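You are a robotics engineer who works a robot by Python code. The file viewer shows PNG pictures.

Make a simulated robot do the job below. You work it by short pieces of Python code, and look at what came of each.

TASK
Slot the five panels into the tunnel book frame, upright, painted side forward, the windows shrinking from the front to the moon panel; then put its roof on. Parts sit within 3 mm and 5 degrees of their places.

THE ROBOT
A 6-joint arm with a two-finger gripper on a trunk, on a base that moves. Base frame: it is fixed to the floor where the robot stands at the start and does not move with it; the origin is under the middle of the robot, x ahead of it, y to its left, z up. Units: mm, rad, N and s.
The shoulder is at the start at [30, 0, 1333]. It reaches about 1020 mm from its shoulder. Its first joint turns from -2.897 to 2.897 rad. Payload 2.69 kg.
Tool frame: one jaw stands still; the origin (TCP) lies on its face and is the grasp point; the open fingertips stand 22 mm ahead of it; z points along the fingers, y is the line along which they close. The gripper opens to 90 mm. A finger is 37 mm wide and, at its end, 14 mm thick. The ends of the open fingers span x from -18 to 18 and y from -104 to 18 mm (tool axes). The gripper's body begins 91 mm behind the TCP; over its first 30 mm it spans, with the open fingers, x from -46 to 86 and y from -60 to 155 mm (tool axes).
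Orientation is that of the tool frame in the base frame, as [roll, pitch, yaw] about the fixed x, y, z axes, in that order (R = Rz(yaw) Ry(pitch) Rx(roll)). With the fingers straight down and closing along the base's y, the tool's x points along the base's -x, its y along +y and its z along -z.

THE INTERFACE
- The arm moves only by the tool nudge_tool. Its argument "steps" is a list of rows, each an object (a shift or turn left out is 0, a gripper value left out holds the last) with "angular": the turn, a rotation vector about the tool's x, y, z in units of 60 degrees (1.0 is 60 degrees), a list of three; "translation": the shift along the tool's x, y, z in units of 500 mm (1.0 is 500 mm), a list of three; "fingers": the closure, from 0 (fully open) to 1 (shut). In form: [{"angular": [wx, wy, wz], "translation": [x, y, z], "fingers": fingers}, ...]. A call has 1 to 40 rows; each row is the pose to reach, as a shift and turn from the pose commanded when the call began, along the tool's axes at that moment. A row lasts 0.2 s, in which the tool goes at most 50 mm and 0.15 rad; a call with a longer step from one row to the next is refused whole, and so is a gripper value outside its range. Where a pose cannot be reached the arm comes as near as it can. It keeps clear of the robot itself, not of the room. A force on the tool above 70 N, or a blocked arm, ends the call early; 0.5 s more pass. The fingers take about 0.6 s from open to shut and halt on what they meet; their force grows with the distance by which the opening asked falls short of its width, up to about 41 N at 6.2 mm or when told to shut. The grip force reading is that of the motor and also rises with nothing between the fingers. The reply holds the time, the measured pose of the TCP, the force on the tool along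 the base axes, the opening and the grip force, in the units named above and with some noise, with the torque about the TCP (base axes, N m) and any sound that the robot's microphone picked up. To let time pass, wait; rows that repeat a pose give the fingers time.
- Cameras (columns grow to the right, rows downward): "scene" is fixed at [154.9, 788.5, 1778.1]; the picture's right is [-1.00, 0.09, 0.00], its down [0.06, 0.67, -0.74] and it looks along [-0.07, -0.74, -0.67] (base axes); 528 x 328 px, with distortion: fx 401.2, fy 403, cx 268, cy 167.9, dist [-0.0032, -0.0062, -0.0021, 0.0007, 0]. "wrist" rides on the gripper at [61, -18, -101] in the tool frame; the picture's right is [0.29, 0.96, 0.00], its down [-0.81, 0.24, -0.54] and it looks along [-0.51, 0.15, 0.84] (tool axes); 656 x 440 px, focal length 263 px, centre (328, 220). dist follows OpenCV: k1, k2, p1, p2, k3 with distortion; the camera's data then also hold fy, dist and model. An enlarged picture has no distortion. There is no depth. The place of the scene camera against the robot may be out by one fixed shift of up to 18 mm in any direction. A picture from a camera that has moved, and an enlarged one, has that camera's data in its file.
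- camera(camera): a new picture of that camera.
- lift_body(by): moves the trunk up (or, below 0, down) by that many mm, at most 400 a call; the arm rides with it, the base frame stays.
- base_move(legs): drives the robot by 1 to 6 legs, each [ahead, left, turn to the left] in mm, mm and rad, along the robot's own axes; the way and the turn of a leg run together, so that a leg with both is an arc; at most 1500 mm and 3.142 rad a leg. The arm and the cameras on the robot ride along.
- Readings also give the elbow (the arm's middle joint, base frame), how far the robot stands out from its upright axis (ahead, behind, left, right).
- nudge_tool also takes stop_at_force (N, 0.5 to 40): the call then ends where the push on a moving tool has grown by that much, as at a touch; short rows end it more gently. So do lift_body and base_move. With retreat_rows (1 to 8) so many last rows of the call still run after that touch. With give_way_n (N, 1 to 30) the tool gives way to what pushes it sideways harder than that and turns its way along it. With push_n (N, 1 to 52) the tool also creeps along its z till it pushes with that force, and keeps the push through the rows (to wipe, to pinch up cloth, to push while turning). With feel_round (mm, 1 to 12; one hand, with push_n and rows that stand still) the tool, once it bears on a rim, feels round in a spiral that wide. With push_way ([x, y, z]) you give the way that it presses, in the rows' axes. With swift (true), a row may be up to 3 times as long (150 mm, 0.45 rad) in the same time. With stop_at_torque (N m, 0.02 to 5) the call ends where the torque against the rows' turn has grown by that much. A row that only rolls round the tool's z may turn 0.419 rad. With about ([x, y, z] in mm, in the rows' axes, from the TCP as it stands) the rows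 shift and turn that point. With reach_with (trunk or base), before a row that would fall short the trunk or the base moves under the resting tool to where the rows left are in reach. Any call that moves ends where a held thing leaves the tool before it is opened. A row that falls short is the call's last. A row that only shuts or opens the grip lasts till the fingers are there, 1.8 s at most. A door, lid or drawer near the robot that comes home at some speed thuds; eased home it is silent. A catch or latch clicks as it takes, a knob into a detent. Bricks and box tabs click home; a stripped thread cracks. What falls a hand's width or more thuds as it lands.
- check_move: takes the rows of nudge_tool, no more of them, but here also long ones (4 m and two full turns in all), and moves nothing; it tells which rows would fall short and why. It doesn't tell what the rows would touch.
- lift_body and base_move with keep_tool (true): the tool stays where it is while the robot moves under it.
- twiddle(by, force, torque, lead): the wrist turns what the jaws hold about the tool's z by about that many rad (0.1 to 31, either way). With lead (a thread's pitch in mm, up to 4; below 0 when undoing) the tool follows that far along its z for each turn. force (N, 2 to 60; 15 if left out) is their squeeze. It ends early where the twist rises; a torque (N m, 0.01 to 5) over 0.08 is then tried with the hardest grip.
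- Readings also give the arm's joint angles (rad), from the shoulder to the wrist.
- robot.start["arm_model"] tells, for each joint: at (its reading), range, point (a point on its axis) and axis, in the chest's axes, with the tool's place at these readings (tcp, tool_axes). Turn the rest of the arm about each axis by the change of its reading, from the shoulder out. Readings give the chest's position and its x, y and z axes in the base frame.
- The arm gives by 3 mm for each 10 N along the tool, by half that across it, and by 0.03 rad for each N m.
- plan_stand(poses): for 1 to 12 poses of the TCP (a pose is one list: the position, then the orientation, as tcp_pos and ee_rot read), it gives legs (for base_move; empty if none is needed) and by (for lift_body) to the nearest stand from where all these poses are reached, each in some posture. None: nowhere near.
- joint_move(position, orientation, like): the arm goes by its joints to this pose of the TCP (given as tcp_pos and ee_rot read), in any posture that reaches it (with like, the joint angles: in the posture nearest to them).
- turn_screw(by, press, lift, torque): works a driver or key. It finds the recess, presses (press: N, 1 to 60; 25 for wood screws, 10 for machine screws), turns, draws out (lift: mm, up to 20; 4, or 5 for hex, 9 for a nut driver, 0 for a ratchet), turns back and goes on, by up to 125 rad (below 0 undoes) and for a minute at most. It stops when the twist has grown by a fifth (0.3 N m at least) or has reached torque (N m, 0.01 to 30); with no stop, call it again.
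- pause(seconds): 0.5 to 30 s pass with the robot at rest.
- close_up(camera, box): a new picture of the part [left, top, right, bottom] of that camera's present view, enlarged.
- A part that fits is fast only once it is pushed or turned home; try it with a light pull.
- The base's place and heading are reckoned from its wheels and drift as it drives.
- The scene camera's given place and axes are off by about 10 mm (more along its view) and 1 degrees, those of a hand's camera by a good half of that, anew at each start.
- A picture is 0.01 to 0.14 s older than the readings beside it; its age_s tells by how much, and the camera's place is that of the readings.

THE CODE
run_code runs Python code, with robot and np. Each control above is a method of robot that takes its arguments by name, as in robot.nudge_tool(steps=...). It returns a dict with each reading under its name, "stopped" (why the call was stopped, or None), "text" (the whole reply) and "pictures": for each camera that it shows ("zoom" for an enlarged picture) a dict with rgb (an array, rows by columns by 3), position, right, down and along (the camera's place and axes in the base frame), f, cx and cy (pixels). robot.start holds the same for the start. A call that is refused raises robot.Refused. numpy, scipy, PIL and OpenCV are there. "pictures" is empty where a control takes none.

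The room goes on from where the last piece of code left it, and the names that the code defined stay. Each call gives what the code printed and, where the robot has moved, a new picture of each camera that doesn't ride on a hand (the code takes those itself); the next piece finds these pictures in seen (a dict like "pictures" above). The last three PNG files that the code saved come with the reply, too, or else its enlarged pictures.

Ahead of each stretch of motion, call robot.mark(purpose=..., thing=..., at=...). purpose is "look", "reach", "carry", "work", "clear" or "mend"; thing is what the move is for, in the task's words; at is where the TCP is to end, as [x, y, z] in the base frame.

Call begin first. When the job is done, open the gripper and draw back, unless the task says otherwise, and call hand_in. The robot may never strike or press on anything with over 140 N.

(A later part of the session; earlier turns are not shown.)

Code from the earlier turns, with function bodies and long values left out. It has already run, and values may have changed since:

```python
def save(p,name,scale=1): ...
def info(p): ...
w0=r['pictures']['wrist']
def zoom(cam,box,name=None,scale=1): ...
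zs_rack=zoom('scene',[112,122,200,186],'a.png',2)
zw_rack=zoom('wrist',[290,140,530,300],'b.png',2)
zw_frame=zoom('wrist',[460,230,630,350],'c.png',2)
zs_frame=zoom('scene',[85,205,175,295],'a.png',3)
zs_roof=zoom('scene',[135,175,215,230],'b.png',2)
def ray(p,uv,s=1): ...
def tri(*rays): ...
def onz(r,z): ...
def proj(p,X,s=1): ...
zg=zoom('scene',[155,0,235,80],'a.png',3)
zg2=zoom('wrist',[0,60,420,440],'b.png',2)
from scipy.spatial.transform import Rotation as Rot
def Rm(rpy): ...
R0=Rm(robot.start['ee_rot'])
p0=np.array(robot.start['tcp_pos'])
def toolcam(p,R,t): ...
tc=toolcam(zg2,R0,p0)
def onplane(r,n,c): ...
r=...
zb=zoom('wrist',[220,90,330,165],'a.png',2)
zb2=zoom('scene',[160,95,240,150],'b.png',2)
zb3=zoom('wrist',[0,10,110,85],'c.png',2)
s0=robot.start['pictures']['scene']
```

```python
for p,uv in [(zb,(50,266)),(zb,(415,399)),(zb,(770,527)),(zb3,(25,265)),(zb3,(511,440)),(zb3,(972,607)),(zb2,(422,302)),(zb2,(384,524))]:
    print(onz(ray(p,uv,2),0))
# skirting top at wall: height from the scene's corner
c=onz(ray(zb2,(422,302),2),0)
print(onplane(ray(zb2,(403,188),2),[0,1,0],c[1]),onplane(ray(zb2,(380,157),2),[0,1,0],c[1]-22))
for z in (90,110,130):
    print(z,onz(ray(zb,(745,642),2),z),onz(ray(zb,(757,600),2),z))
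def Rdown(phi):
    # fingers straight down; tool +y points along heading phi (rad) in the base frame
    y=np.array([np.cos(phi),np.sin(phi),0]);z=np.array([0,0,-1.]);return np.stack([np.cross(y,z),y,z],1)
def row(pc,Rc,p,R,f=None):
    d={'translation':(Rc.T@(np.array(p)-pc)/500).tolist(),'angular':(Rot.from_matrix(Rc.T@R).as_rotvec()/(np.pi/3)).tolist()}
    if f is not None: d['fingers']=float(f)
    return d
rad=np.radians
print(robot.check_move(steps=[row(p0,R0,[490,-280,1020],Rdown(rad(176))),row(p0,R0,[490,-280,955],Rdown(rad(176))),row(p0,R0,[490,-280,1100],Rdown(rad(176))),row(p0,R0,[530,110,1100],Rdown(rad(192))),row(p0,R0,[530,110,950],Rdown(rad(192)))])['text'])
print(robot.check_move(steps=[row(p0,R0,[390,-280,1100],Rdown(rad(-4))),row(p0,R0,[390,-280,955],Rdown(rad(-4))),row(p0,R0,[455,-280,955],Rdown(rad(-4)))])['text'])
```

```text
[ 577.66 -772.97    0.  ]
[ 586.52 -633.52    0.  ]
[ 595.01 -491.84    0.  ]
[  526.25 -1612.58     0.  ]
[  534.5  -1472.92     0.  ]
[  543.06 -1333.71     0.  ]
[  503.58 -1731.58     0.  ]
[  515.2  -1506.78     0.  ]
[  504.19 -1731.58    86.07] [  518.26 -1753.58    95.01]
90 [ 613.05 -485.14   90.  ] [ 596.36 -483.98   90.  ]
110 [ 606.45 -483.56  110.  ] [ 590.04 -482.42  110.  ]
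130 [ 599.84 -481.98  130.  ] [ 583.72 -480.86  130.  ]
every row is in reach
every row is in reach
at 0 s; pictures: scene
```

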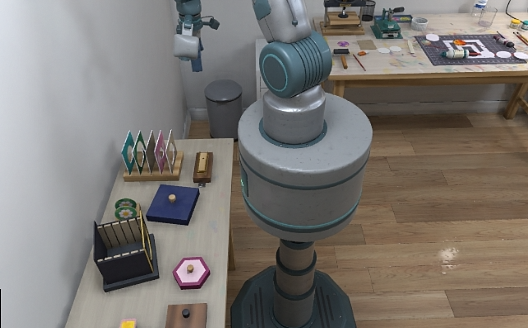

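```python
from scipy.interpolate import CubicSpline
from scipy.ndimage import gaussian_filter1d
S={'p':p0.copy(),'phi':rad(90),'R':Rdown(rad(90)),'f':0.0,'last':robot.start}
LOG=[]
def report(r):
    S['last']=r; LOG.append((S['p'].copy(),S['R'].copy(),{k:v for k,v in r.items() if k!='pictures'}))
    R=Rm(r['ee_rot'])
    print('t',r['time'],'stop',r['stopped'],'tcp',r['tcp_pos'],'cmd',S['p'],'rot err deg',np.degrees(Rot.from_matrix(R@S['R'].T).as_rotvec()),'F',r['wrist_force'],'T',r['ft_torque'],'w',r['width'],'gf',r['grip_force'])
    extra=[l for l in r['text'].split('\n') if not l.startswith(('time','tcp_pos','ee_rot','wrist_force','ft_torque','width','grip_force','joint','elbow','trunk','robot x','stands','chest'))]
    if extra: print('   ',extra)
def plan(wps,v=40.,w=0.13,blend=25.):
    # wps: [x,y,z,phi_deg]; rounded polyline, eased at both ends
    P=np.array([list(S['p'])+[S['phi']]]+[list(q[:3])+[rad(q[3])] for q in wps],float)
    seg=np.array([max(np.linalg.norm(b[:3]-a[:3]),abs(b[3]-a[3])*v/w,1e-3) for a,b in zip(P[:-1],P[1:])])
    s=np.r_[0,np.cumsum(seg)];L=s[-1]
    def at(u):
        for i in range(1,len(P)-1):
            b=min(blend,seg[i-1]/2,seg[i]/2)
            if abs(u-s[i])<b:
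                t=(u-s[i]+b)/(2*b);A=P[i]+(P[i-1]-P[i])*b/seg[i-1];B=P[i]+(P[i+1]-P[i])*b/seg[i]
                return (1-t)**2*A+2*t*(1-t)*P[i]+t*t*B
        return np.array([np.interp(u,s,P[:,k]) for k in range(4)])
    n=1
    while True:
        prof=np.minimum(1,np.minimum(np.arange(1,n+1),np.arange(n,0,-1))/3.)
        if prof.sum()*v>=L: break
        n+=1
    return [at(u) for u in np.cumsum(prof)/prof.sum()*L]
def go(wps,f=None,v=40.,w=0.13,blend=25.,hold=0,fspan=(0,1),**kw):
    Q=plan(wps,v,w,blend); n=len(Q); Q=Q+[Q[-1]]*hold
    assert len(Q)<=40,len(Q)
    rows=[]
    for i,q in enumerate(Q):
        ff=None
        if f is not None:
            a=np.clip(((i+1)/n-fspan[0])/(fspan[1]-fspan[0]),0,1); ff=S['f']+(f-S['f'])*a
        rows.append(row(S['p'],S['R'],q[:3],Rdown(q[3]),ff))
    r=robot.nudge_tool(steps=rows,**kw)
    S['p']=Q[-1][:3].copy();S['phi']=Q[-1][3];S['R']=Rdown(S['phi'])
    if f is not None:S['f']=f
    report(r)
    if r['stopped']: print('STOPPED: commanded pose must be re-synced')
    return r
def grip(f,n=1):
    r=robot.nudge_tool(steps=[{'fingers':float(f)}]*n); S['f']=f; report(r); return r
robot.mark(purpose='reach',thing='green panel (largest window)',at=[485,-281,1040])
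r=go([[485,-281,1040,176]],f=0.8,fspan=(0,0.7))
print(r['text'])
w1=robot.camera(camera='wrist')['pictures']['wrist'];save(w1,'a.png',2); r1=r
print(info(toolcam(w1,Rm(r['ee_rot']),np.array(r['tcp_pos']))))
u=proj(s0,r['tcp_pos']); print(u)
zg1=zoom('scene',[int(u[0]-44),int(u[1]-38),int(u[0]+44),int(u[1]+17)],'b.png',3)
```

```text
t 4.0 stop None tcp [483.4, -278.2, 1040.5] cmd [ 485. -281. 1040.] rot err deg [ 0.21 -0.28 -0.08] F [-0.5, -0.2, 0.1] T [0.01, 0.01, -0.03] w 17.4 gf 0.1
time: 4.0
tcp_pos: [483.4, -278.2, 1040.5]
ee_rot: [-3.137, 0.004, -1.642]
wrist_force: [-0.5, -0.2, 0.1]
ft_torque: [0.01, 0.01, -0.03]
width: 17.4
grip_force: 0.1
joint angles: [0.553, 0.787, 0.0, 1.859, 0.01, 0.49, -2.063]
elbow: [300.2, -167.5, 1592.6]
joints allow a turn about the tool's z of: [5.061, -0.873]
trunk travel left (down, up): [-402.0, 138.0]
robot x, y, heading: [1.7, -1.7, -0.001]
stands out: [545.0, 270.0, 270.0, 367.0]
chest position: [3.6, -1.6, 1332.7]
chest axes: [[1.0, 0.0, -0.0029], [0.0, 1.0, 0.0015], [0.0029, -0.0015, 1.0]]
{'position': [59.6556, -18.6789, -100.1547], 'right': [0.2867, 0.958, 0.0002], 'down': [-0.8083, 0.2419, -0.5367], 'along': [-0.5142, 0.1538, 0.8438], 'f': 262.9, 'cx': 328.0, 'cy': 220.0, 'age_s': 0.039}
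[132.39 119.55]
at 4 s; pictures: scene, a.png, b.png
```

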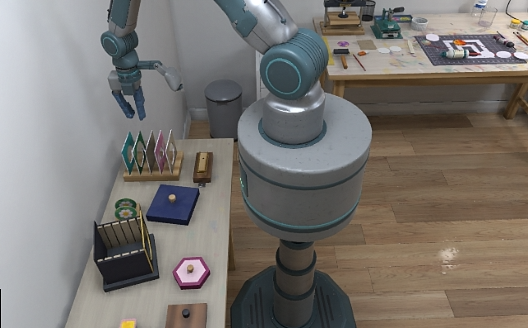

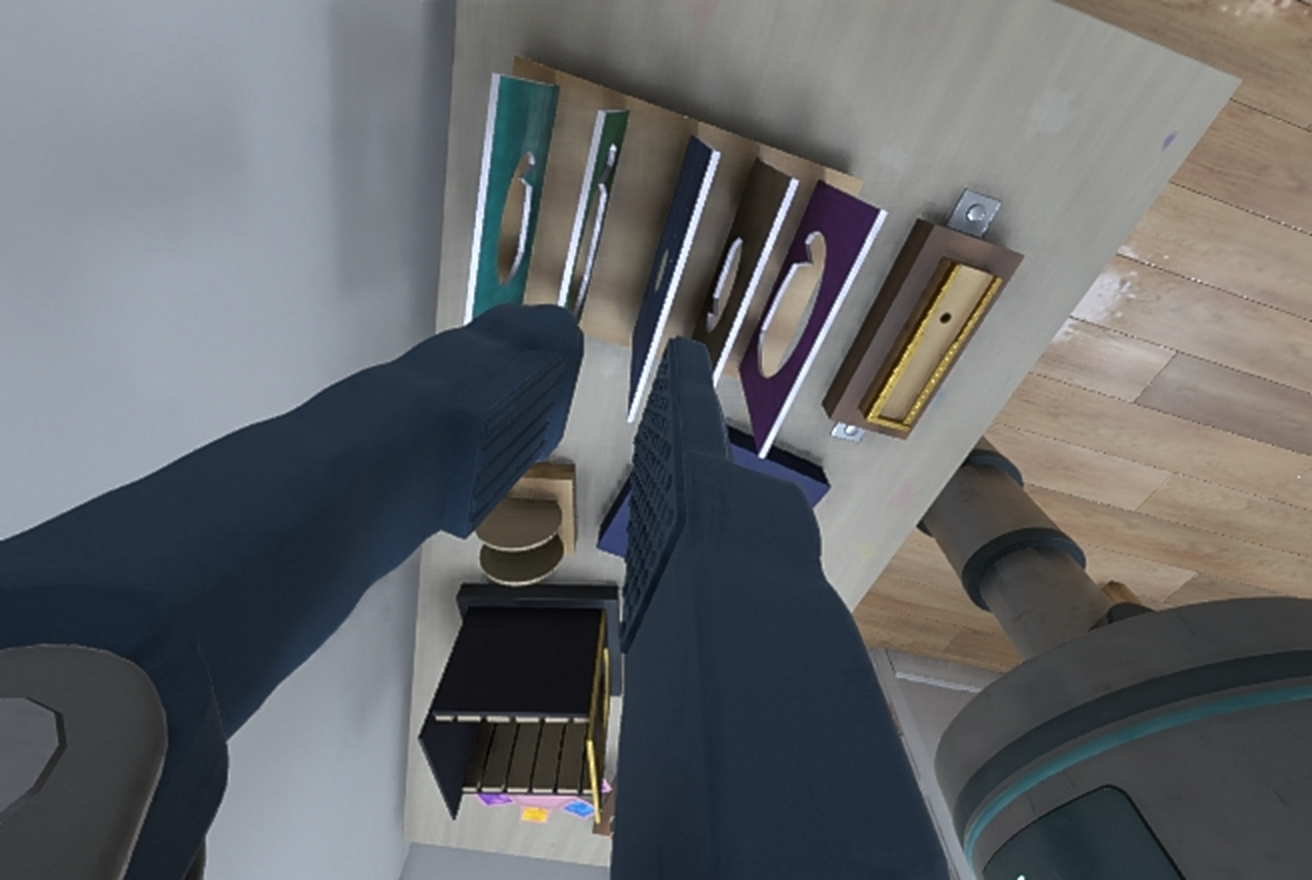

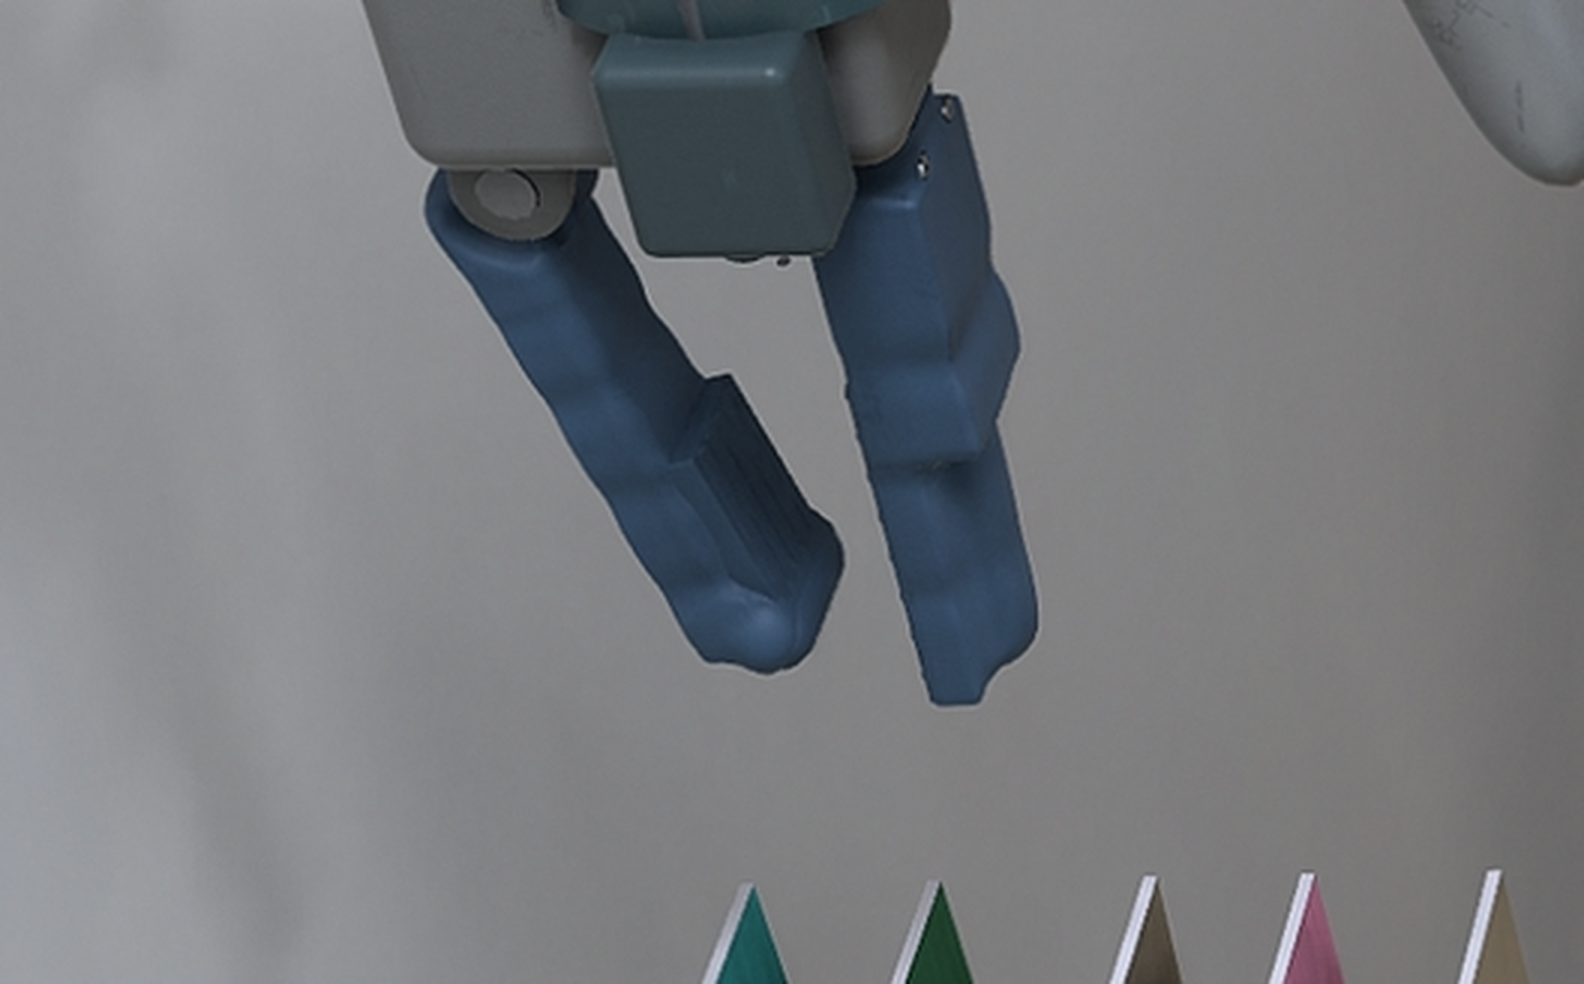

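```python
z1_rack=zoom('wrist',[220,20,460,235],'a.png',2)
z1_frame=zoom('wrist',[190,285,340,415],'b.png',2)
z1_rack2=zoom('wrist',[235,20,385,120],'c.png',2)
z1_brass=zoom('wrist',[400,30,630,230])
```

```text
at 4 s; pictures: a.png, b.png, c.png
```

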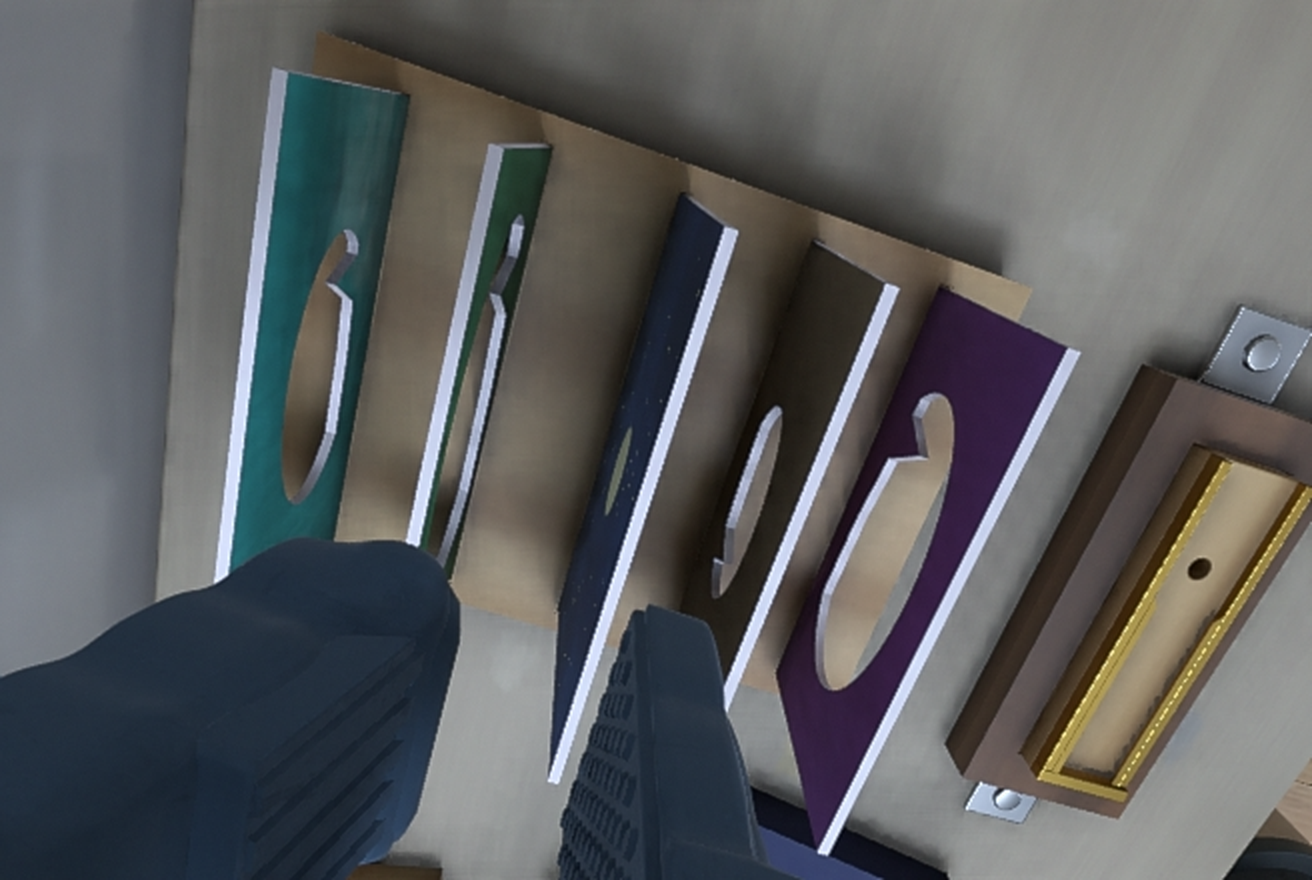

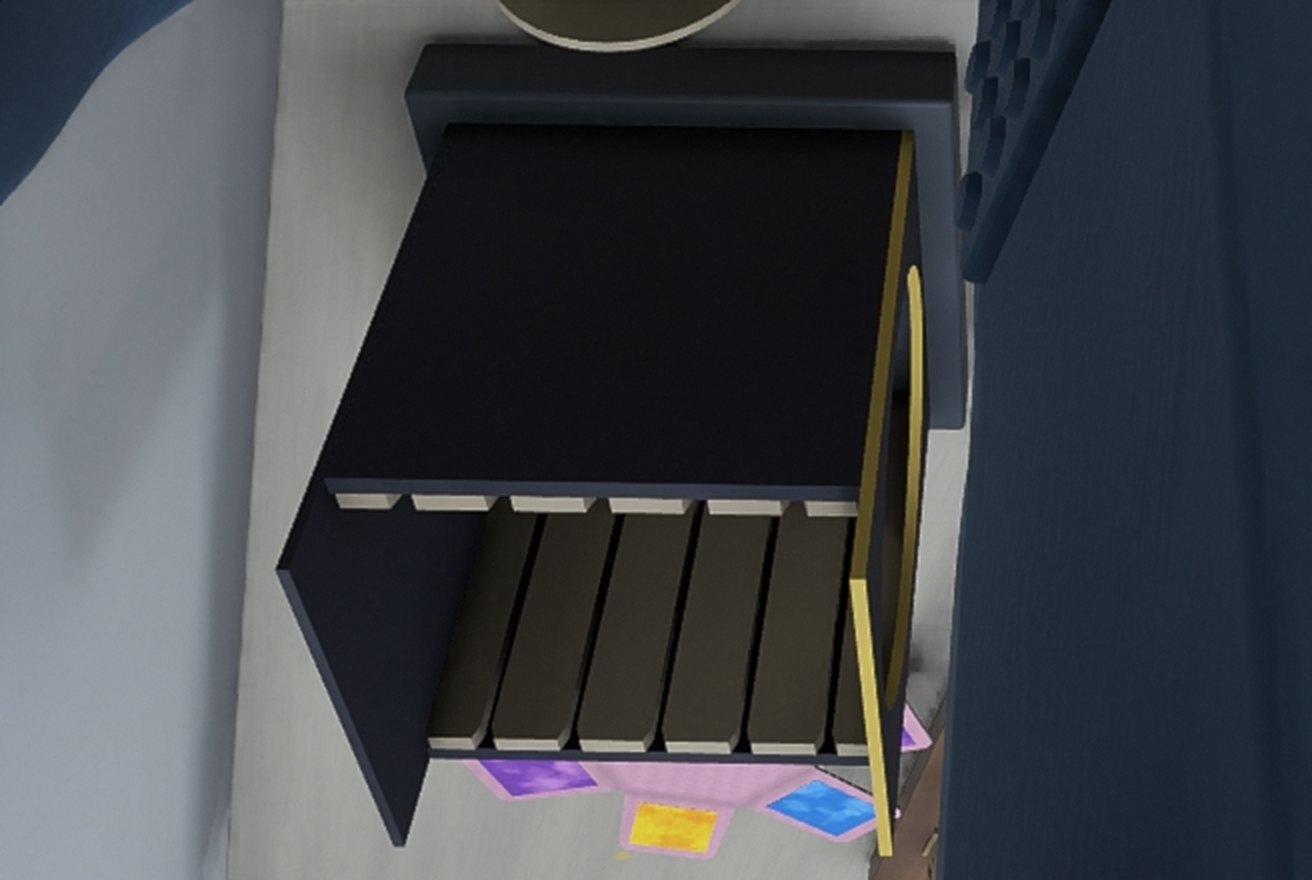

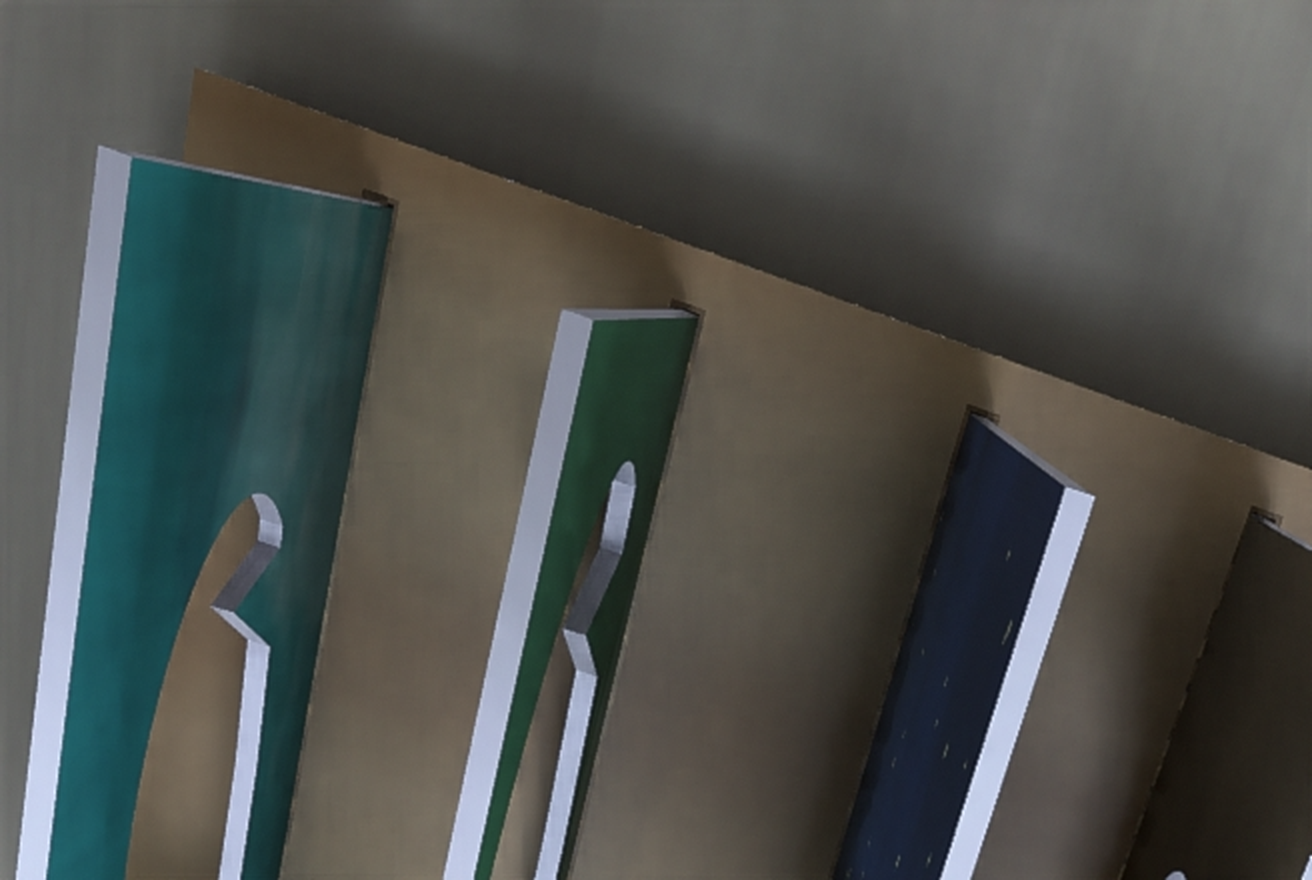

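```python
from scipy.optimize import least_squares
PAR={}  # name -> [value, prior mean, prior sigma]
def par(n,v,s=1e3): PAR[n]=[np.atleast_1d(np.array(v,float)),np.atleast_1d(np.array(v,float)),np.atleast_1d(np.array(s,float))]
par('wt',[0,0,0],6);par('wr',[0,0,0],0.012);par('st',[0,0,0],15);par('sr',[0,0,0],0.02);par('wf',0,0.004);par('sf',0,0.004)
par('F',[487,100,0.2]);par('Fz',[953,933,840]);par('Fd',[61,63]);par('Ft',3,0.5);par('pitch',21.4)
par('roof',[380,-98,-0.24,851]);par('roofd',[63,66]);par('ztab',828);par('pz',953);par('pw',57);par('rackz',854)
for i,(x,y) in enumerate([(386,-275),(421,-277),(451,-279),(491,-282),(526,-284)]): par(f'P{i+1}',[x,y,-0.07])
OBS=[]
def cor(p,V,view=None):
    w='w' if view is not None else 's'
    C=np.stack([p['right'],p['down'],p['along']],1);U,_,Vt=np.linalg.svd(C);C=U@Vt
    pos=np.array(p['position'])+C@V[w+'t'];C=C@Rot.from_rotvec(V[w+'r']).as_matrix()
    if view is not None and 'vt'+view in V:
        pos=pos+V['vt'+view];C=Rot.from_rotvec(V['vr'+view]).as_matrix()@C
    q=dict(p);q.update(position=pos,right=C[:,0],down=C[:,1],along=C[:,2],f=p['f']*(1+V[w+'f'][0]));return q
def loc(c,a,b,z): return np.array([c[0]+a*np.cos(c[2])-b*np.sin(c[2]),c[1]+a*np.sin(c[2])+b*np.cos(c[2]),z])
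def Ftop(a,b): return lambda V:loc(V['F'],a*(V['Fd'][0]-V['Ft'][0]/2),b*V['Fd'][1],V['Fz'][0])
def Fbot(a,b): return lambda V:loc(V['F'],a*V['Fd'][0],b*V['Fd'][1],V['Fz'][2])
def Rf(a,b,top=True): return lambda V:loc(V['roof'],a*V['roofd'][0],b*V['roofd'][1],V['roof'][3] if top else V['ztab'][0])
def Pn(i,b): return lambda V:loc(V[f'P{i}'],0,b*V['pw'][0],V['pz'][0])
def Fr(n,x0,zn=None):
    if n not in PAR: par(n,x0)
    return (lambda V:V[n]) if zn is None else (lambda V:np.r_[V[n],V[zn][0]])
def add(p,s,view,items):
    if view is not None and 'vt'+view not in PAR: par('vt'+view,[0,0,0],0.5);par('vr'+view,[0,0,0],0.001)
    OBS.append((p,s,view,items))
rk=lambda a,b:Fr(f'rk{a}{b}',[455+a*88,-278+b*60],'rackz')
add(zs_frame,3,None,[(Ftop(-1,-1),(907,60)),(Ftop(-1,1),(946,461)),(Ftop(1,-1),(402,175)),(Ftop(1,1),(398,597)),(Fbot(-1,1),(1054,738)),(Fbot(1,1),(538,869))])
add(zw_frame,2,'0',[(Ftop(-1,-1),(628,488)),(Ftop(-1,1),(1165,521)),(Ftop(1,-1),(387,807)),(Ftop(1,1),(857,833)),(Fbot(-1,1),(786,185)),(Fbot(-1,-1),(344,156)),(Fbot(1,-1),(170,466))])
add(z1_frame,2,'1',[(Ftop(-1,-1),(858,580)),(Ftop(-1,1),(885,855)),(Ftop(1,-1),(283,570)),(Ftop(1,1),(399,846)),(Fbot(-1,-1),(914,131)),(Fbot(1,-1),(446,124))])
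add(zs_roof,2,None,[(Rf(-1,-1),(813,156)),(Rf(1,-1),(354,110)),(Rf(1,1),(177,482)),(Rf(-1,1),(671,535)),(Rf(-1,-1,0),(826,222)),(Rf(-1,1,0),(686,601)),(Rf(1,1,0),(197,547))])
add(zw_rack,2,'0',[(Rf(-1,-1),(954,141)),(Rf(1,-1),(671,456)),(Rf(1,1),(956,613)),(Rf(-1,1),(1254,343)),(Rf(-1,-1,0),(919,113)),(Rf(1,-1,0),(650,417)),(Pn(1,1),(668,528)),(Pn(5,-1),(89,778)),(rk(-1,1),(638,290))])
add(zs_rack,2,None,[(Pn(1,-1),(685,80)),(Pn(1,1),(627,303)),(Pn(2,-1),(578,81)),(Pn(2,1),(513,304)),(Pn(3,-1),(487,83)),(Pn(3,1),(416,307)),(Pn(4,-1),(363,85)),(Pn(4,1),(284,309)),(Pn(5,-1),(255,87)),(Pn(5,1),(170,311)),(rk(-1,1),(755,546)),(rk(-1,-1),(808,296))])
add(z1_rack,2,'1',[(Pn(1,-1),(1074,351)),(Pn(1,1),(823,853)),(Pn(2,-1),(892,286)),(Pn(3,-1),(731,229)),(Pn(3,1),(553,782)),(Pn(4,-1),(496,146)),(Pn(5,-1),(281,70)),(rk(-1,-1),(1032,289))])
def solve(verbose=True):
    names=list(PAR);sz=[len(PAR[n][0]) for n in names];ix=np.r_[0,np.cumsum(sz)]
    def un(x): return {n:x[ix[i]:ix[i+1]] for i,n in enumerate(names)}
    def res(x,split=False):
        V=un(x);o=[]
        for p,s,view,items in OBS:
            q=cor(p,V,view)
            o.append((proj(q,np.array([f(V) for f,_ in items]),s)-np.array([uv for _,uv in items])).ravel()/1.5)
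        if split: return o
        return np.concatenate(o+[(V[n]-PAR[n][1])/PAR[n][2] for n in names])
    sol=least_squares(res,np.concatenate([PAR[n][0] for n in names]),x_scale='jac',loss='soft_l1',f_scale=2.)
    V=un(sol.x);SD=un(np.sqrt(np.diag(np.linalg.inv(sol.jac.T@sol.jac))))
    for n in names: PAR[n][0]=V[n]
    if verbose:
        for o in res(sol.x,True): print(np.round(o*1.5,1))
        for n in names: print(n,np.round(V[n],4).tolist(),np.round(SD[n],4).tolist())
    return V
V=solve()
```

```text
[-1.   0.1  0.   0.6  0.2 -1.5 -0.4 -1.4  0.8 -0.6 -0.2  2.1]
[ 0.4 -1.3 -1.  -0.5  0.6  0.   0.7 -0.   0.1  1.4  0.3 -0.7 -0.3 -0.4]
[-0.6 -0.2  0.6 -0.5 -1.3 -0.1  0.2  0.1 -0.1  0.9  0.8  0.1]
[ 0.2  0.6  0.9  0.3  0.8 -0.2 -0.3  1.1 -0.9 -0.2 -0.5 -0.   2.5 -0.4]
[ 0.6  0.8 -1.8  1.9 -0.9  1.   1.4 -0.3 -0.5 -0.9 -0.5  1.  -0.1  0.8  0.5 -1.3 -0.1 -0.7]
[-0.6 -0.9 -0.1  0.6 -0.8 -0.4  0.   1.2 -0.1 -0.6  0.1  0.2 -0.2 -0.6  0.   0.3  0.8 -0.7  0.   0.4 -0.5  0.3 -0.6 -0.2]
[ 0.2  0.3  0.7 -0.2  0.5 -0.2 -0.2  0.7  0.2 -1.2  0.1  0.1 -0.9 -0.   0.4  0.2]
wt [1.3087, 1.6955, 1.4479] [1.7803, 3.4874, 4.9202]
wr [0.0008, -0.001, -0.0068] [0.0017, 0.0046, 0.0071]
st [-5.9069, 10.9876, -16.6223] [8.8076, 5.6313, 10.7331]
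sr [-0.0135, -0.0084, 0.0031] [0.0018, 0.0063, 0.0059]
wf [0.0016] [0.0025]
sf [-0.0017] [0.0037]
F [504.3218, 125.3941, 0.2114] [3.3082, 3.3654, 0.0085]
Fz [938.6206, 933.0, 821.1226] [6.2297, 1000.0, 6.6512]
Fd [62.5399, 64.4717] [0.5386, 0.5639]
Ft [2.9155] [0.3144]
pitch [21.4] [1000.0]
roof [397.4137, -80.0781, -0.2325, 827.0994] [1.4791, 1.5483, 0.0085, 6.6344]
roofd [66.1038, 68.123] [0.5594, 0.596]
ztab [800.7671] [6.7495]
pz [928.4164] [6.2654]
pw [57.8643] [0.5135]
rackz [826.0108] [6.6552]
P1 [411.0983, -265.272, -0.0695] [0.9656, 0.9866, 0.009]
P2 [447.1059, -268.0247, -0.0688] [1.2039, 1.2262, 0.0096]
P3 [477.5472, -270.0472, -0.0707] [1.3891, 1.4275, 0.009]
P4 [519.2127, -273.1105, -0.0709] [1.7069, 1.7376, 0.0097]
P5 [555.1352, -275.6335, -0.071] [1.9733, 2.0082, 0.0098]
vt0 [0.0191, -0.0128, -0.1566] [0.4992, 0.4991, 0.4881]
vr0 [-0.0003, -0.0001, 0.0002] [0.0009, 0.0009, 0.0009]
vt1 [-0.0274, -0.0062, 0.1541] [0.4993, 0.499, 0.489]
vr1 [-0.0001, 0.0002, -0.0002] [0.0009, 0.0009, 0.0009]
rk-11 [390.9365, -200.1084] [0.9132, 0.9618]
rk-1-1 [381.8001, -327.4996] [1.2188, 1.2374]
at 4 s; pictures: none, as the robot has not moved
```

```python
CP=np.array([61.3,-18.3,-100.8]);al=-CP/np.linalg.norm(CP);ri=np.array([al[1],-al[0],0]);ri/=np.linalg.norm(ri);CR=np.stack([ri,np.cross(al,ri),al],1);print(np.round(CR.T,4).tolist())
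def toolpose(p,V=None,view=None):
    C=np.stack([p['right'],p['down'],p['along']],1);U,_,Vt=np.linalg.svd(C);C=U@Vt;pos=np.array(p['position'],float)
    if V is not None and view is not None and 'vt'+view in V:
        pos=pos+V['vt'+view];C=Rot.from_rotvec(V['vr'+view]).as_matrix()@C
    R=C@CR.T;return pos-R@CP,R
par('fin',[17,9.5,21.5],[2,2,1])
def Tp(p,view,fn):
    def g(V):
        t,R=toolpose(p,V,view);return t+R@np.array(fn(V),float)
    return g
fo=lambda a,b:(lambda V:[a*V['fin'][0],b*V['fin'][1],V['fin'][2]])
add(zg,3,None,[(Tp(w0,'0',fo(1,1)),(886,876)),(Tp(w0,'0',fo(-1,1)),(762,882))])
add(zg1,3,None,[(Tp(w1,'1',fo(-1,0)),(931,705)),(Tp(w1,'1',fo(-1,1)),(981,704))])
add(z1_rack,2,'1',[(Tp(w1,'1',fo(1,0)),(638,605)),(Tp(w1,'1',fo(1,1)),(709,621))])
par('wall',[600,0.06])
def Wl(n,y):
    par(n,y);return lambda V:np.array([V['wall'][0]+V['wall'][1]*V[n][0],V[n][0],0])
add(zb,2,'0',[(Wl('wl1',-772),(50,266)),(Wl('wl2',-490),(770,527))])
add(zb3,2,'0',[(Wl('wl3',-1612),(25,265)),(Wl('wl4',-1333),(972,607))])
add(zb2,2,None,[(Wl('wl5',-1731),(422,302)),(Wl('wl6',-1506),(384,524))])
V=solve()
print(toolpose(w0)[0],toolpose(w1)[0])
zf=zoom('wrist',[195,140,395,275],'a.png',2)
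zwall=zoom('wrist',[180,390,255,440],'b.png',2)
```

```text
[[0.2861, 0.9582, 0.0], [-0.809, 0.2415, -0.5358], [-0.5135, 0.1533, 0.8443]]
[-1.2  0.1 -0.4  0.6  0.2 -1.5 -0.7 -1.4  0.6 -0.8 -0.2  1.9]
[ 0.4 -1.2 -0.8 -0.7  0.6  0.1  0.8 -0.2  0.1  1.2  0.2 -0.7 -0.4 -0.5]
[-0.3 -0.3  0.7 -0.8 -1.1  0.1  0.2  0.1 -0.2  0.8  0.6  0.1]
[ 0.4  0.6  1.1  0.4  0.9 -0.2 -0.4  1.2 -0.7 -0.2 -0.5 -0.   2.7 -0.4]
[ 0.6  1.  -1.9  2.1 -1.   1.1  1.4 -0.4 -0.6 -0.8 -0.6  1.3 -0.4  1.1  0.1 -0.6 -0.2 -0.4]
[-0.7 -0.8  0.   0.8 -0.9 -0.3  0.   1.3 -0.3 -0.5 -0.   0.4 -0.2 -0.5  0.   0.5  0.9 -0.6  0.   0.6 -0.3  0.4 -0.5 -0.4]
[ 0.2  0.5  1.1 -0.2  0.6 -0.2 -0.1  0.7  0.3 -1.2  0.1  0.  -0.7  0.   0.3  0.3]
[-0.5 -0.7 -0.5 -0.1]
[ 0.9 -0.1  0.4  0.2]
[ 0.1 -2.7 -0.6  2. ]
[ 0.  -0.   0.1 -0.2]
[ 0.2 -0.5 -0.1  0.4]
[ 0.5  0.1 -1.1 -0.2]
wt [1.0927, 0.9912, 2.563] [0.2972, 0.644, 1.199]
wr [0.0004, 0.0002, -0.0078] [0.0013, 0.002, 0.0031]
st [-3.2822, 10.9369, -15.4745] [4.2164, 2.6988, 6.0113]
sr [-0.0138, -0.0103, 0.0022] [0.0017, 0.0029, 0.0025]
wf [0.0015] [0.0022]
sf [-0.0014] [0.0036]
F [503.6056, 125.4165, 0.2129] [1.6699, 1.581, 0.0038]
Fz [937.5954, 933.0, 820.145] [1.2999, 1000.0, 1.5111]
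Fd [62.5282, 64.4706] [0.2545, 0.2548]
Ft [2.9075] [0.3115]
pitch [21.4] [1000.0]
roof [397.0416, -80.1095, -0.231, 826.0957] [0.9503, 0.9366, 0.0038, 1.4277]
roofd [66.0947, 68.0931] [0.2574, 0.2841]
ztab [799.7614] [1.4991]
pz [927.3178] [1.2309]
pw [57.8504] [0.2489]
rackz [824.9625] [1.4725]
P1 [411.0654, -265.3013, -0.0671] [0.4946, 0.5158, 0.005]
P2 [447.0987, -268.0186, -0.0665] [0.5522, 0.5645, 0.006]
P3 [477.5646, -269.9881, -0.0689] [0.5578, 0.587, 0.0048]
P4 [519.216, -272.9815, -0.0688] [0.6677, 0.6765, 0.0059]
P5 [555.1195, -275.4366, -0.0694] [0.7504, 0.763, 0.0061]
vt0 [-0.056, -0.0434, -0.3004] [0.4805, 0.4793, 0.4476]
vr0 [-0.0004, -0.0001, -0.0001] [0.0009, 0.0009, 0.0008]
vt1 [0.0506, 0.0247, 0.2968] [0.4797, 0.4784, 0.4477]
vr1 [-0.0001, 0.0003, 0.0001] [0.0009, 0.0009, 0.0008]
rk-11 [390.74, -200.1017] [0.707, 0.7465]
rk-1-1 [381.8951, -327.5693] [0.5818, 0.6514]
fin [16.0943, 8.7844, 21.4689] [0.246, 0.2136, 0.986]
wall [624.94, 0.0536] [1.9474, 0.0036]
wl1 [-773.6855] [2.1626]
wl2 [-492.6749] [1.834]
wl3 [-1616.2251] [3.956]
wl4 [-1335.9373] [3.2364]
wl5 [-1651.7446] [5.4662]
wl6 [-1433.9262] [4.7229]
[ 292.84 -375.31 1143.45] [ 483.85 -276.49 1039.93]
at 4 s; pictures: a.png, b.png
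```

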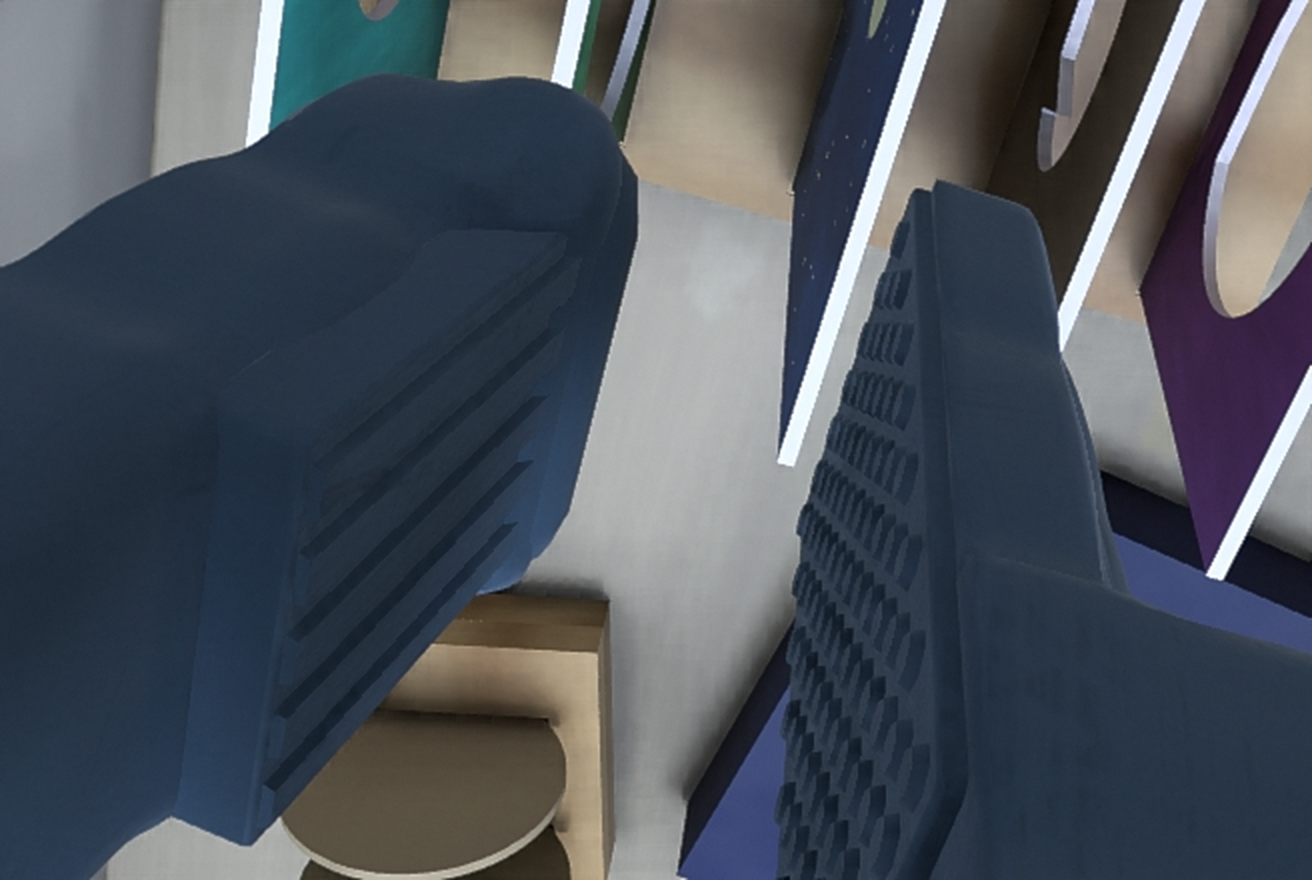

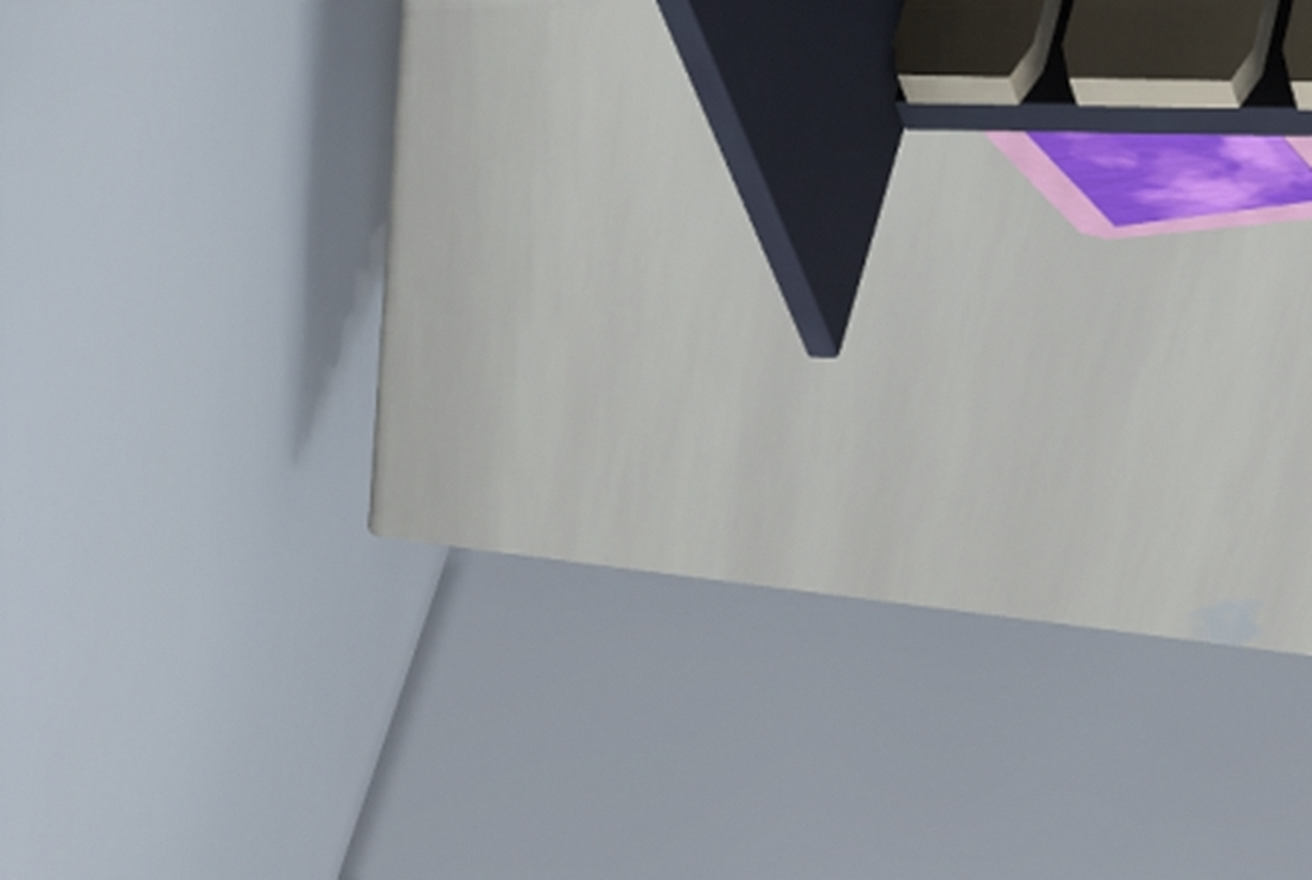

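```python
t1,R1=toolpose(w1,V,'1')
sc=toolcam(cor(zg1,V),R1,t1); wc=toolcam(cor(zf,V,'1'),R1,t1)
print('ridge');
for uv in [(990,675),(1010,660),(1030,645),(1038,615),(1030,560),(1000,430)]: print(onplane(ray(sc,uv,3),[1,0,0],0),onplane(ray(sc,uv,3),[1,0,0],16))
print('moving')
for uv in [(505,195),(708,660),(740,665),(770,673),(798,655),(803,630),(785,595),(693,460),(660,585),(605,495)]: print(uv,onplane(ray(sc,uv,3),[1,0,0],-16))
for uv in [(730,375),(810,508),(835,528),(843,555)]: print(uv,onplane(ray(sc,uv,3),[1,0,0],16))
print('wrist')
for uv in [(568,235),(315,445),(615,130),(540,78),(380,74),(245,152)]: print(uv,onplane(ray(wc,uv,2),[1,0,0],16))
for uv in [(250,845),(570,515),(535,557)]: print(uv,onplane(ray(wc,uv,2),[1,0,0],-16))
def toF(X,V_=None):
    c=(V_ or V)['F'];d=np.array(X)[:2]-c[:2];return np.array([d[0]*np.cos(c[2])+d[1]*np.sin(c[2]),-d[0]*np.sin(c[2])+d[1]*np.cos(c[2]),X[2]])
a=cor(zs_frame,V);b=cor(z1_frame,V,'1')
for u1,u2 in [((438,256),(337,507)),((489,244),(390,508)),((510,239),(412,508)),((579,224),(487,510)),((601,219),(511,510)),((670,203),(585,512)),((691,198),(610,512)),((759,182),(684,513)),((781,177),(707,514)),((848,162),(781,515)),((871,156),(805,515))]:
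    X,e=tri(ray(a,u1,3),ray(b,u2,2));print(toF(X),e)
for u1,u2 in [((437,601),(428,737)),((490,589),(476,738)),((512,583),(494,738)),((586,565),(560,739)),((611,558),(580,740)),((684,541),(645,741)),((709,534),(665,741)),((781,517),(730,742)),((805,510),(750,742)),((875,493),(815,743)),((900,487),(836,744))]:
    X,e=tri(ray(a,u1,3),ray(b,u2,2));print(toF(X),e)
X,e=tri(ray(a,(613,577),3),ray(b,(583,751),2));print('rib root',toF(X),e)
X,e=tri(ray(a,(599,203),3),ray(b,(510,496),2));print('rib root',toF(X),e)
c=cor(z1_rack2,V,'1');print('thick',onz(ray(c,(563,310),2),927.3)-onz(ray(c,(594,321),2),927.3), 'rack slot',onz(ray(c,(673,300),2),825),onz(ray(c,(704,311),2),825))
print(onz(ray(c,(364,189),2),825),onz(ray(c,(398,201),2),825),onz(ray(c,(969,405),2),825),onz(ray(c,(999,416),2),825),onz(ray(c,(1253,507),2),825),onz(ray(c,(1282,517),2),825))
print('wall',onz(ray(cor(zb,V,'0'),(745,642),2),95),'table edge',onz(ray(cor(z1_rack,V,'1'),(175,290),2),800))
```

```text
ridge
[ 0.    5.76 26.73] [16.   -0.13 38.23]
[ 0.   10.04 23.49] [16.    4.22 34.95]
[ 0.   14.31 20.27] [16.    8.55 31.68]
[ 0.   17.12 13.76] [16.   11.4  25.07]
[ 0.   18.22  1.89] [16.   12.52 13.02]
[  0.    18.84 -25.63] [ 16.    13.15 -14.91]
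moving
(505, 195) [-16.   -47.89 -84.45]
(708, 660) [-16.   -37.2   11.18]
(740, 665) [-16.   -31.84  12.35]
(770, 673) [-16.   -26.98  14.16]
(798, 655) [-16.   -21.14  10.35]
(803, 630) [-16.   -19.01   5.  ]
(785, 595) [-16.   -20.4   -2.52]
(693, 460) [-16.   -29.53 -31.  ]
(660, 585) [-16.   -41.66  -4.98]
(605, 495) [-16.   -46.46 -24.  ]
(730, 375) [ 16.   -31.71 -27.17]
(810, 508) [ 16.   -24.26   1.17]
(835, 528) [ 16.   -20.8    5.54]
(843, 555) [ 16.   -20.72  11.4 ]
wrist
(568, 235) [ 16.   -22.4   -4.78]
(315, 445) [ 16.   -29.37 -33.22]
(615, 130) [ 16.   -22.01  13.59]
(540, 78) [ 16.   -28.13  19.17]
(380, 74) [ 16.   -37.47  11.49]
(245, 152) [ 16.   -40.92  -5.72]
(250, 845) [-16.   -30.89 -26.51]
(570, 515) [-16.   -18.69  14.58]
(535, 557) [-16.   -20.32   7.9 ]
[ 58.64 -53.29 917.57] [0.33 0.33]
[ 46.54 -53.39 917.62] [0.46 0.46]
[ 41.55 -53.5  917.59] [0.49 0.49]
[ 24.83 -53.15 917.6 ] [0.41 0.41]
[ 19.48 -53.18 917.54] [0.37 0.37]
[  2.74 -53.12 917.67] [0.44 0.44]
[ -2.63 -53.12 917.64] [0.19 0.19]
[-19.3  -53.24 917.66] [0.2 0.2]
[-24.6  -53.18 917.74] [0.32 0.32]
[-41.18 -53.1  917.66] [0.28 0.28]
[-46.76 -53.35 917.69] [0.43 0.43]
[ 58.13  52.91 917.69] [0.06 0.06]
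[ 46.1   53.25 917.66] [0.29 0.29]
[ 41.3   53.02 917.65] [0.16 0.16]
[ 24.51  53.1  917.63] [0.32 0.32]
[ 19.05  52.9  917.81] [0.09 0.09]
[  2.46  53.1  917.72] [0.15 0.15]
[ -2.98  52.77 917.72] [0.11 0.11]
[-19.55  52.94 917.65] [0. 0.]
[-24.91  52.59 917.69] [0.18 0.18]
[-41.34  52.69 917.68] [0.08 0.08]
[-46.94  52.76 917.76] [0.13 0.13]
rib root [ 18.88  58.51 917.88] [0.07 0.07]
rib root [ 19.37 -58.51 917.49] [0.11 0.11]
thick [ 2.49 -0.18  0.  ] rack slot [ 514.04 -331.33  825.  ] [ 510.33 -331.08  825.  ]
[ 550.16 -333.91  825.  ] [ 546.26 -333.65  825.  ] [ 478.03 -328.89  825.  ] [ 474.29 -328.6   825.  ] [ 442.04 -326.32  825.  ] [ 438.3 -326.1  825. ]
wall [ 614.76 -485.09   95.  ] table edge [ 610.35 -271.64  800.  ]
at 4 s; pictures: none, as the robot has not moved
```

```python
def Rq(q): return Rot.from_rotvec([q[4],q[5],0]).as_matrix()@Rdown(q[3])
S['q']=np.r_[S['p'],S['phi'],0,0]
def Q6(x,y,z,phi,tx=0,ty=0): return np.array([x,y,z,rad(phi),rad(tx),rad(ty)],float)
def qdeg(q): return np.r_[q[:3],np.degrees(q[3:])]
def pose2q(t,R,phi0):
    z=R[:,2];ax=np.cross([0,0,-1.],z);s=np.linalg.norm(ax);tv=ax*(np.arcsin(s)/s if s>1e-9 else 1)
    y=Rot.from_rotvec(-tv).apply(R[:,1]);phi=np.arctan2(y[1],y[0]);phi+=2*np.pi*np.round((phi0-phi)/2/np.pi)
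    return np.r_[t,phi,tv[:2]]
MEAS=[]
def look(name=None):
    p=robot.camera(camera='wrist')['pictures']['wrist']
    if name: save(p,name,2)
    qa=pose2q(*toolpose(p),S['q'][3]);S['qa']=qa;S['off']=qa-S['q'];S['pic']=p;MEAS.append((S['q'].copy(),qa.copy()))
    print('actual',qdeg(qa),'off',qdeg(S['off']));return p
def plan(wps,v=40.,w=0.13,blend=25.):
    P=np.array([S['q']]+list(wps),float)
    seg=np.array([max(np.linalg.norm(b[:3]-a[:3]),np.linalg.norm(b[3:]-a[3:])*v/w,1e-3) for a,b in zip(P[:-1],P[1:])])
    s=np.r_[0,np.cumsum(seg)];L=s[-1]
    def at(u):
        for i in range(1,len(P)-1):
            b=min(blend,seg[i-1]/2,seg[i]/2)
            if abs(u-s[i])<b:
                t=(u-s[i]+b)/(2*b);A=P[i]+(P[i-1]-P[i])*b/seg[i-1];B=P[i]+(P[i+1]-P[i])*b/seg[i]
                return (1-t)**2*A+2*t*(1-t)*P[i]+t*t*B
        return np.array([np.interp(u,s,P[:,k]) for k in range(6)])
    n=1
    while True:
        prof=np.minimum(1,np.minimum(np.arange(1,n+1),np.arange(n,0,-1))/3.)
        if prof.sum()*v>=L: break
        n+=1
    return [at(u) for u in np.cumsum(prof)/prof.sum()*L]
def go(wps,f=None,v=40.,w=0.13,blend=25.,hold=0,fspan=(0,1),off=None,check=False,**kw):
    off=S['off'] if off is None else off
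    Q=plan([q-off for q in wps],v,w,blend); n=len(Q); Q=Q+[Q[-1]]*hold
    assert len(Q)<=40,len(Q)
    rows=[]
    for i,q in enumerate(Q):
        ff=None
        if f is not None:
            if fspan[0]==fspan[1]: a=float((i+1)/n>=fspan[0])
            else: a=np.clip(((i+1)/n-fspan[0])/(fspan[1]-fspan[0]),0,1)
            ff=S['f']+(f-S['f'])*a
        rows.append(row(S['q'][:3],Rq(S['q']),q[:3],Rq(q),ff))
    if check: print(len(rows),robot.check_move(steps=rows)['text']); return Q
    r=robot.nudge_tool(steps=rows,**kw)
    S['q']=Q[-1].copy();S['p']=S['q'][:3].copy();S['R']=Rq(S['q'])
    if f is not None:S['f']=f
    report(r)
    if r['stopped']:
        o=S['off'].copy();look();S['q']=S['qa']-o;S['off']=o;S['p']=S['q'][:3].copy();S['R']=Rq(S['q']);print('STOPPED; re-synced')
    return r
look()
RY=-3.95  # rack heading, deg
rn=np.array([np.cos(rad(RY)),np.sin(rad(RY)),0])
def rackslot(i): return np.array([516.2,-272.8,0])+rn*36*(i-4)
g=rackslot(4)-rn*1.25
robot.mark(purpose='reach',thing='green panel (largest window)',at=[g[0],g[1],923.5])
go([Q6(g[0],g[1],985,180+RY),Q6(g[0],g[1],957,180+RY)],f=0.885,fspan=(0,0),v=30)
w2=look()
z2=zoom('wrist',[200,20,500,260],'a.png',2)
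u=proj(cor(s0,V),S['qa'][:3]);zg2s=zoom('scene',[int(u[0]-44),int(u[1]-25),int(u[0]+44),int(u[1]+30)],'b.png',3)
```

```text
actual [ 483.85 -276.49 1039.93  175.96    0.27   -0.27] off [-1.15  4.51 -0.07 -0.04  0.27 -0.27]
t 5.7 stop None tcp [515.1, -274.8, 956.7] cmd [ 516.11 -277.22  957.07] rot err deg [ 0.16 -0.12 -0.23] F [-0.4, 0.0, -0.5] T [0.01, 0.0, 0.01] w 10.2 gf 0.0
actual [ 514.63 -273.38  957.77  176.02   -0.      0.27] off [-1.48  3.84  0.69 -0.07  0.27 -0.  ]
at 6 s; pictures: scene, a.png, b.png
```

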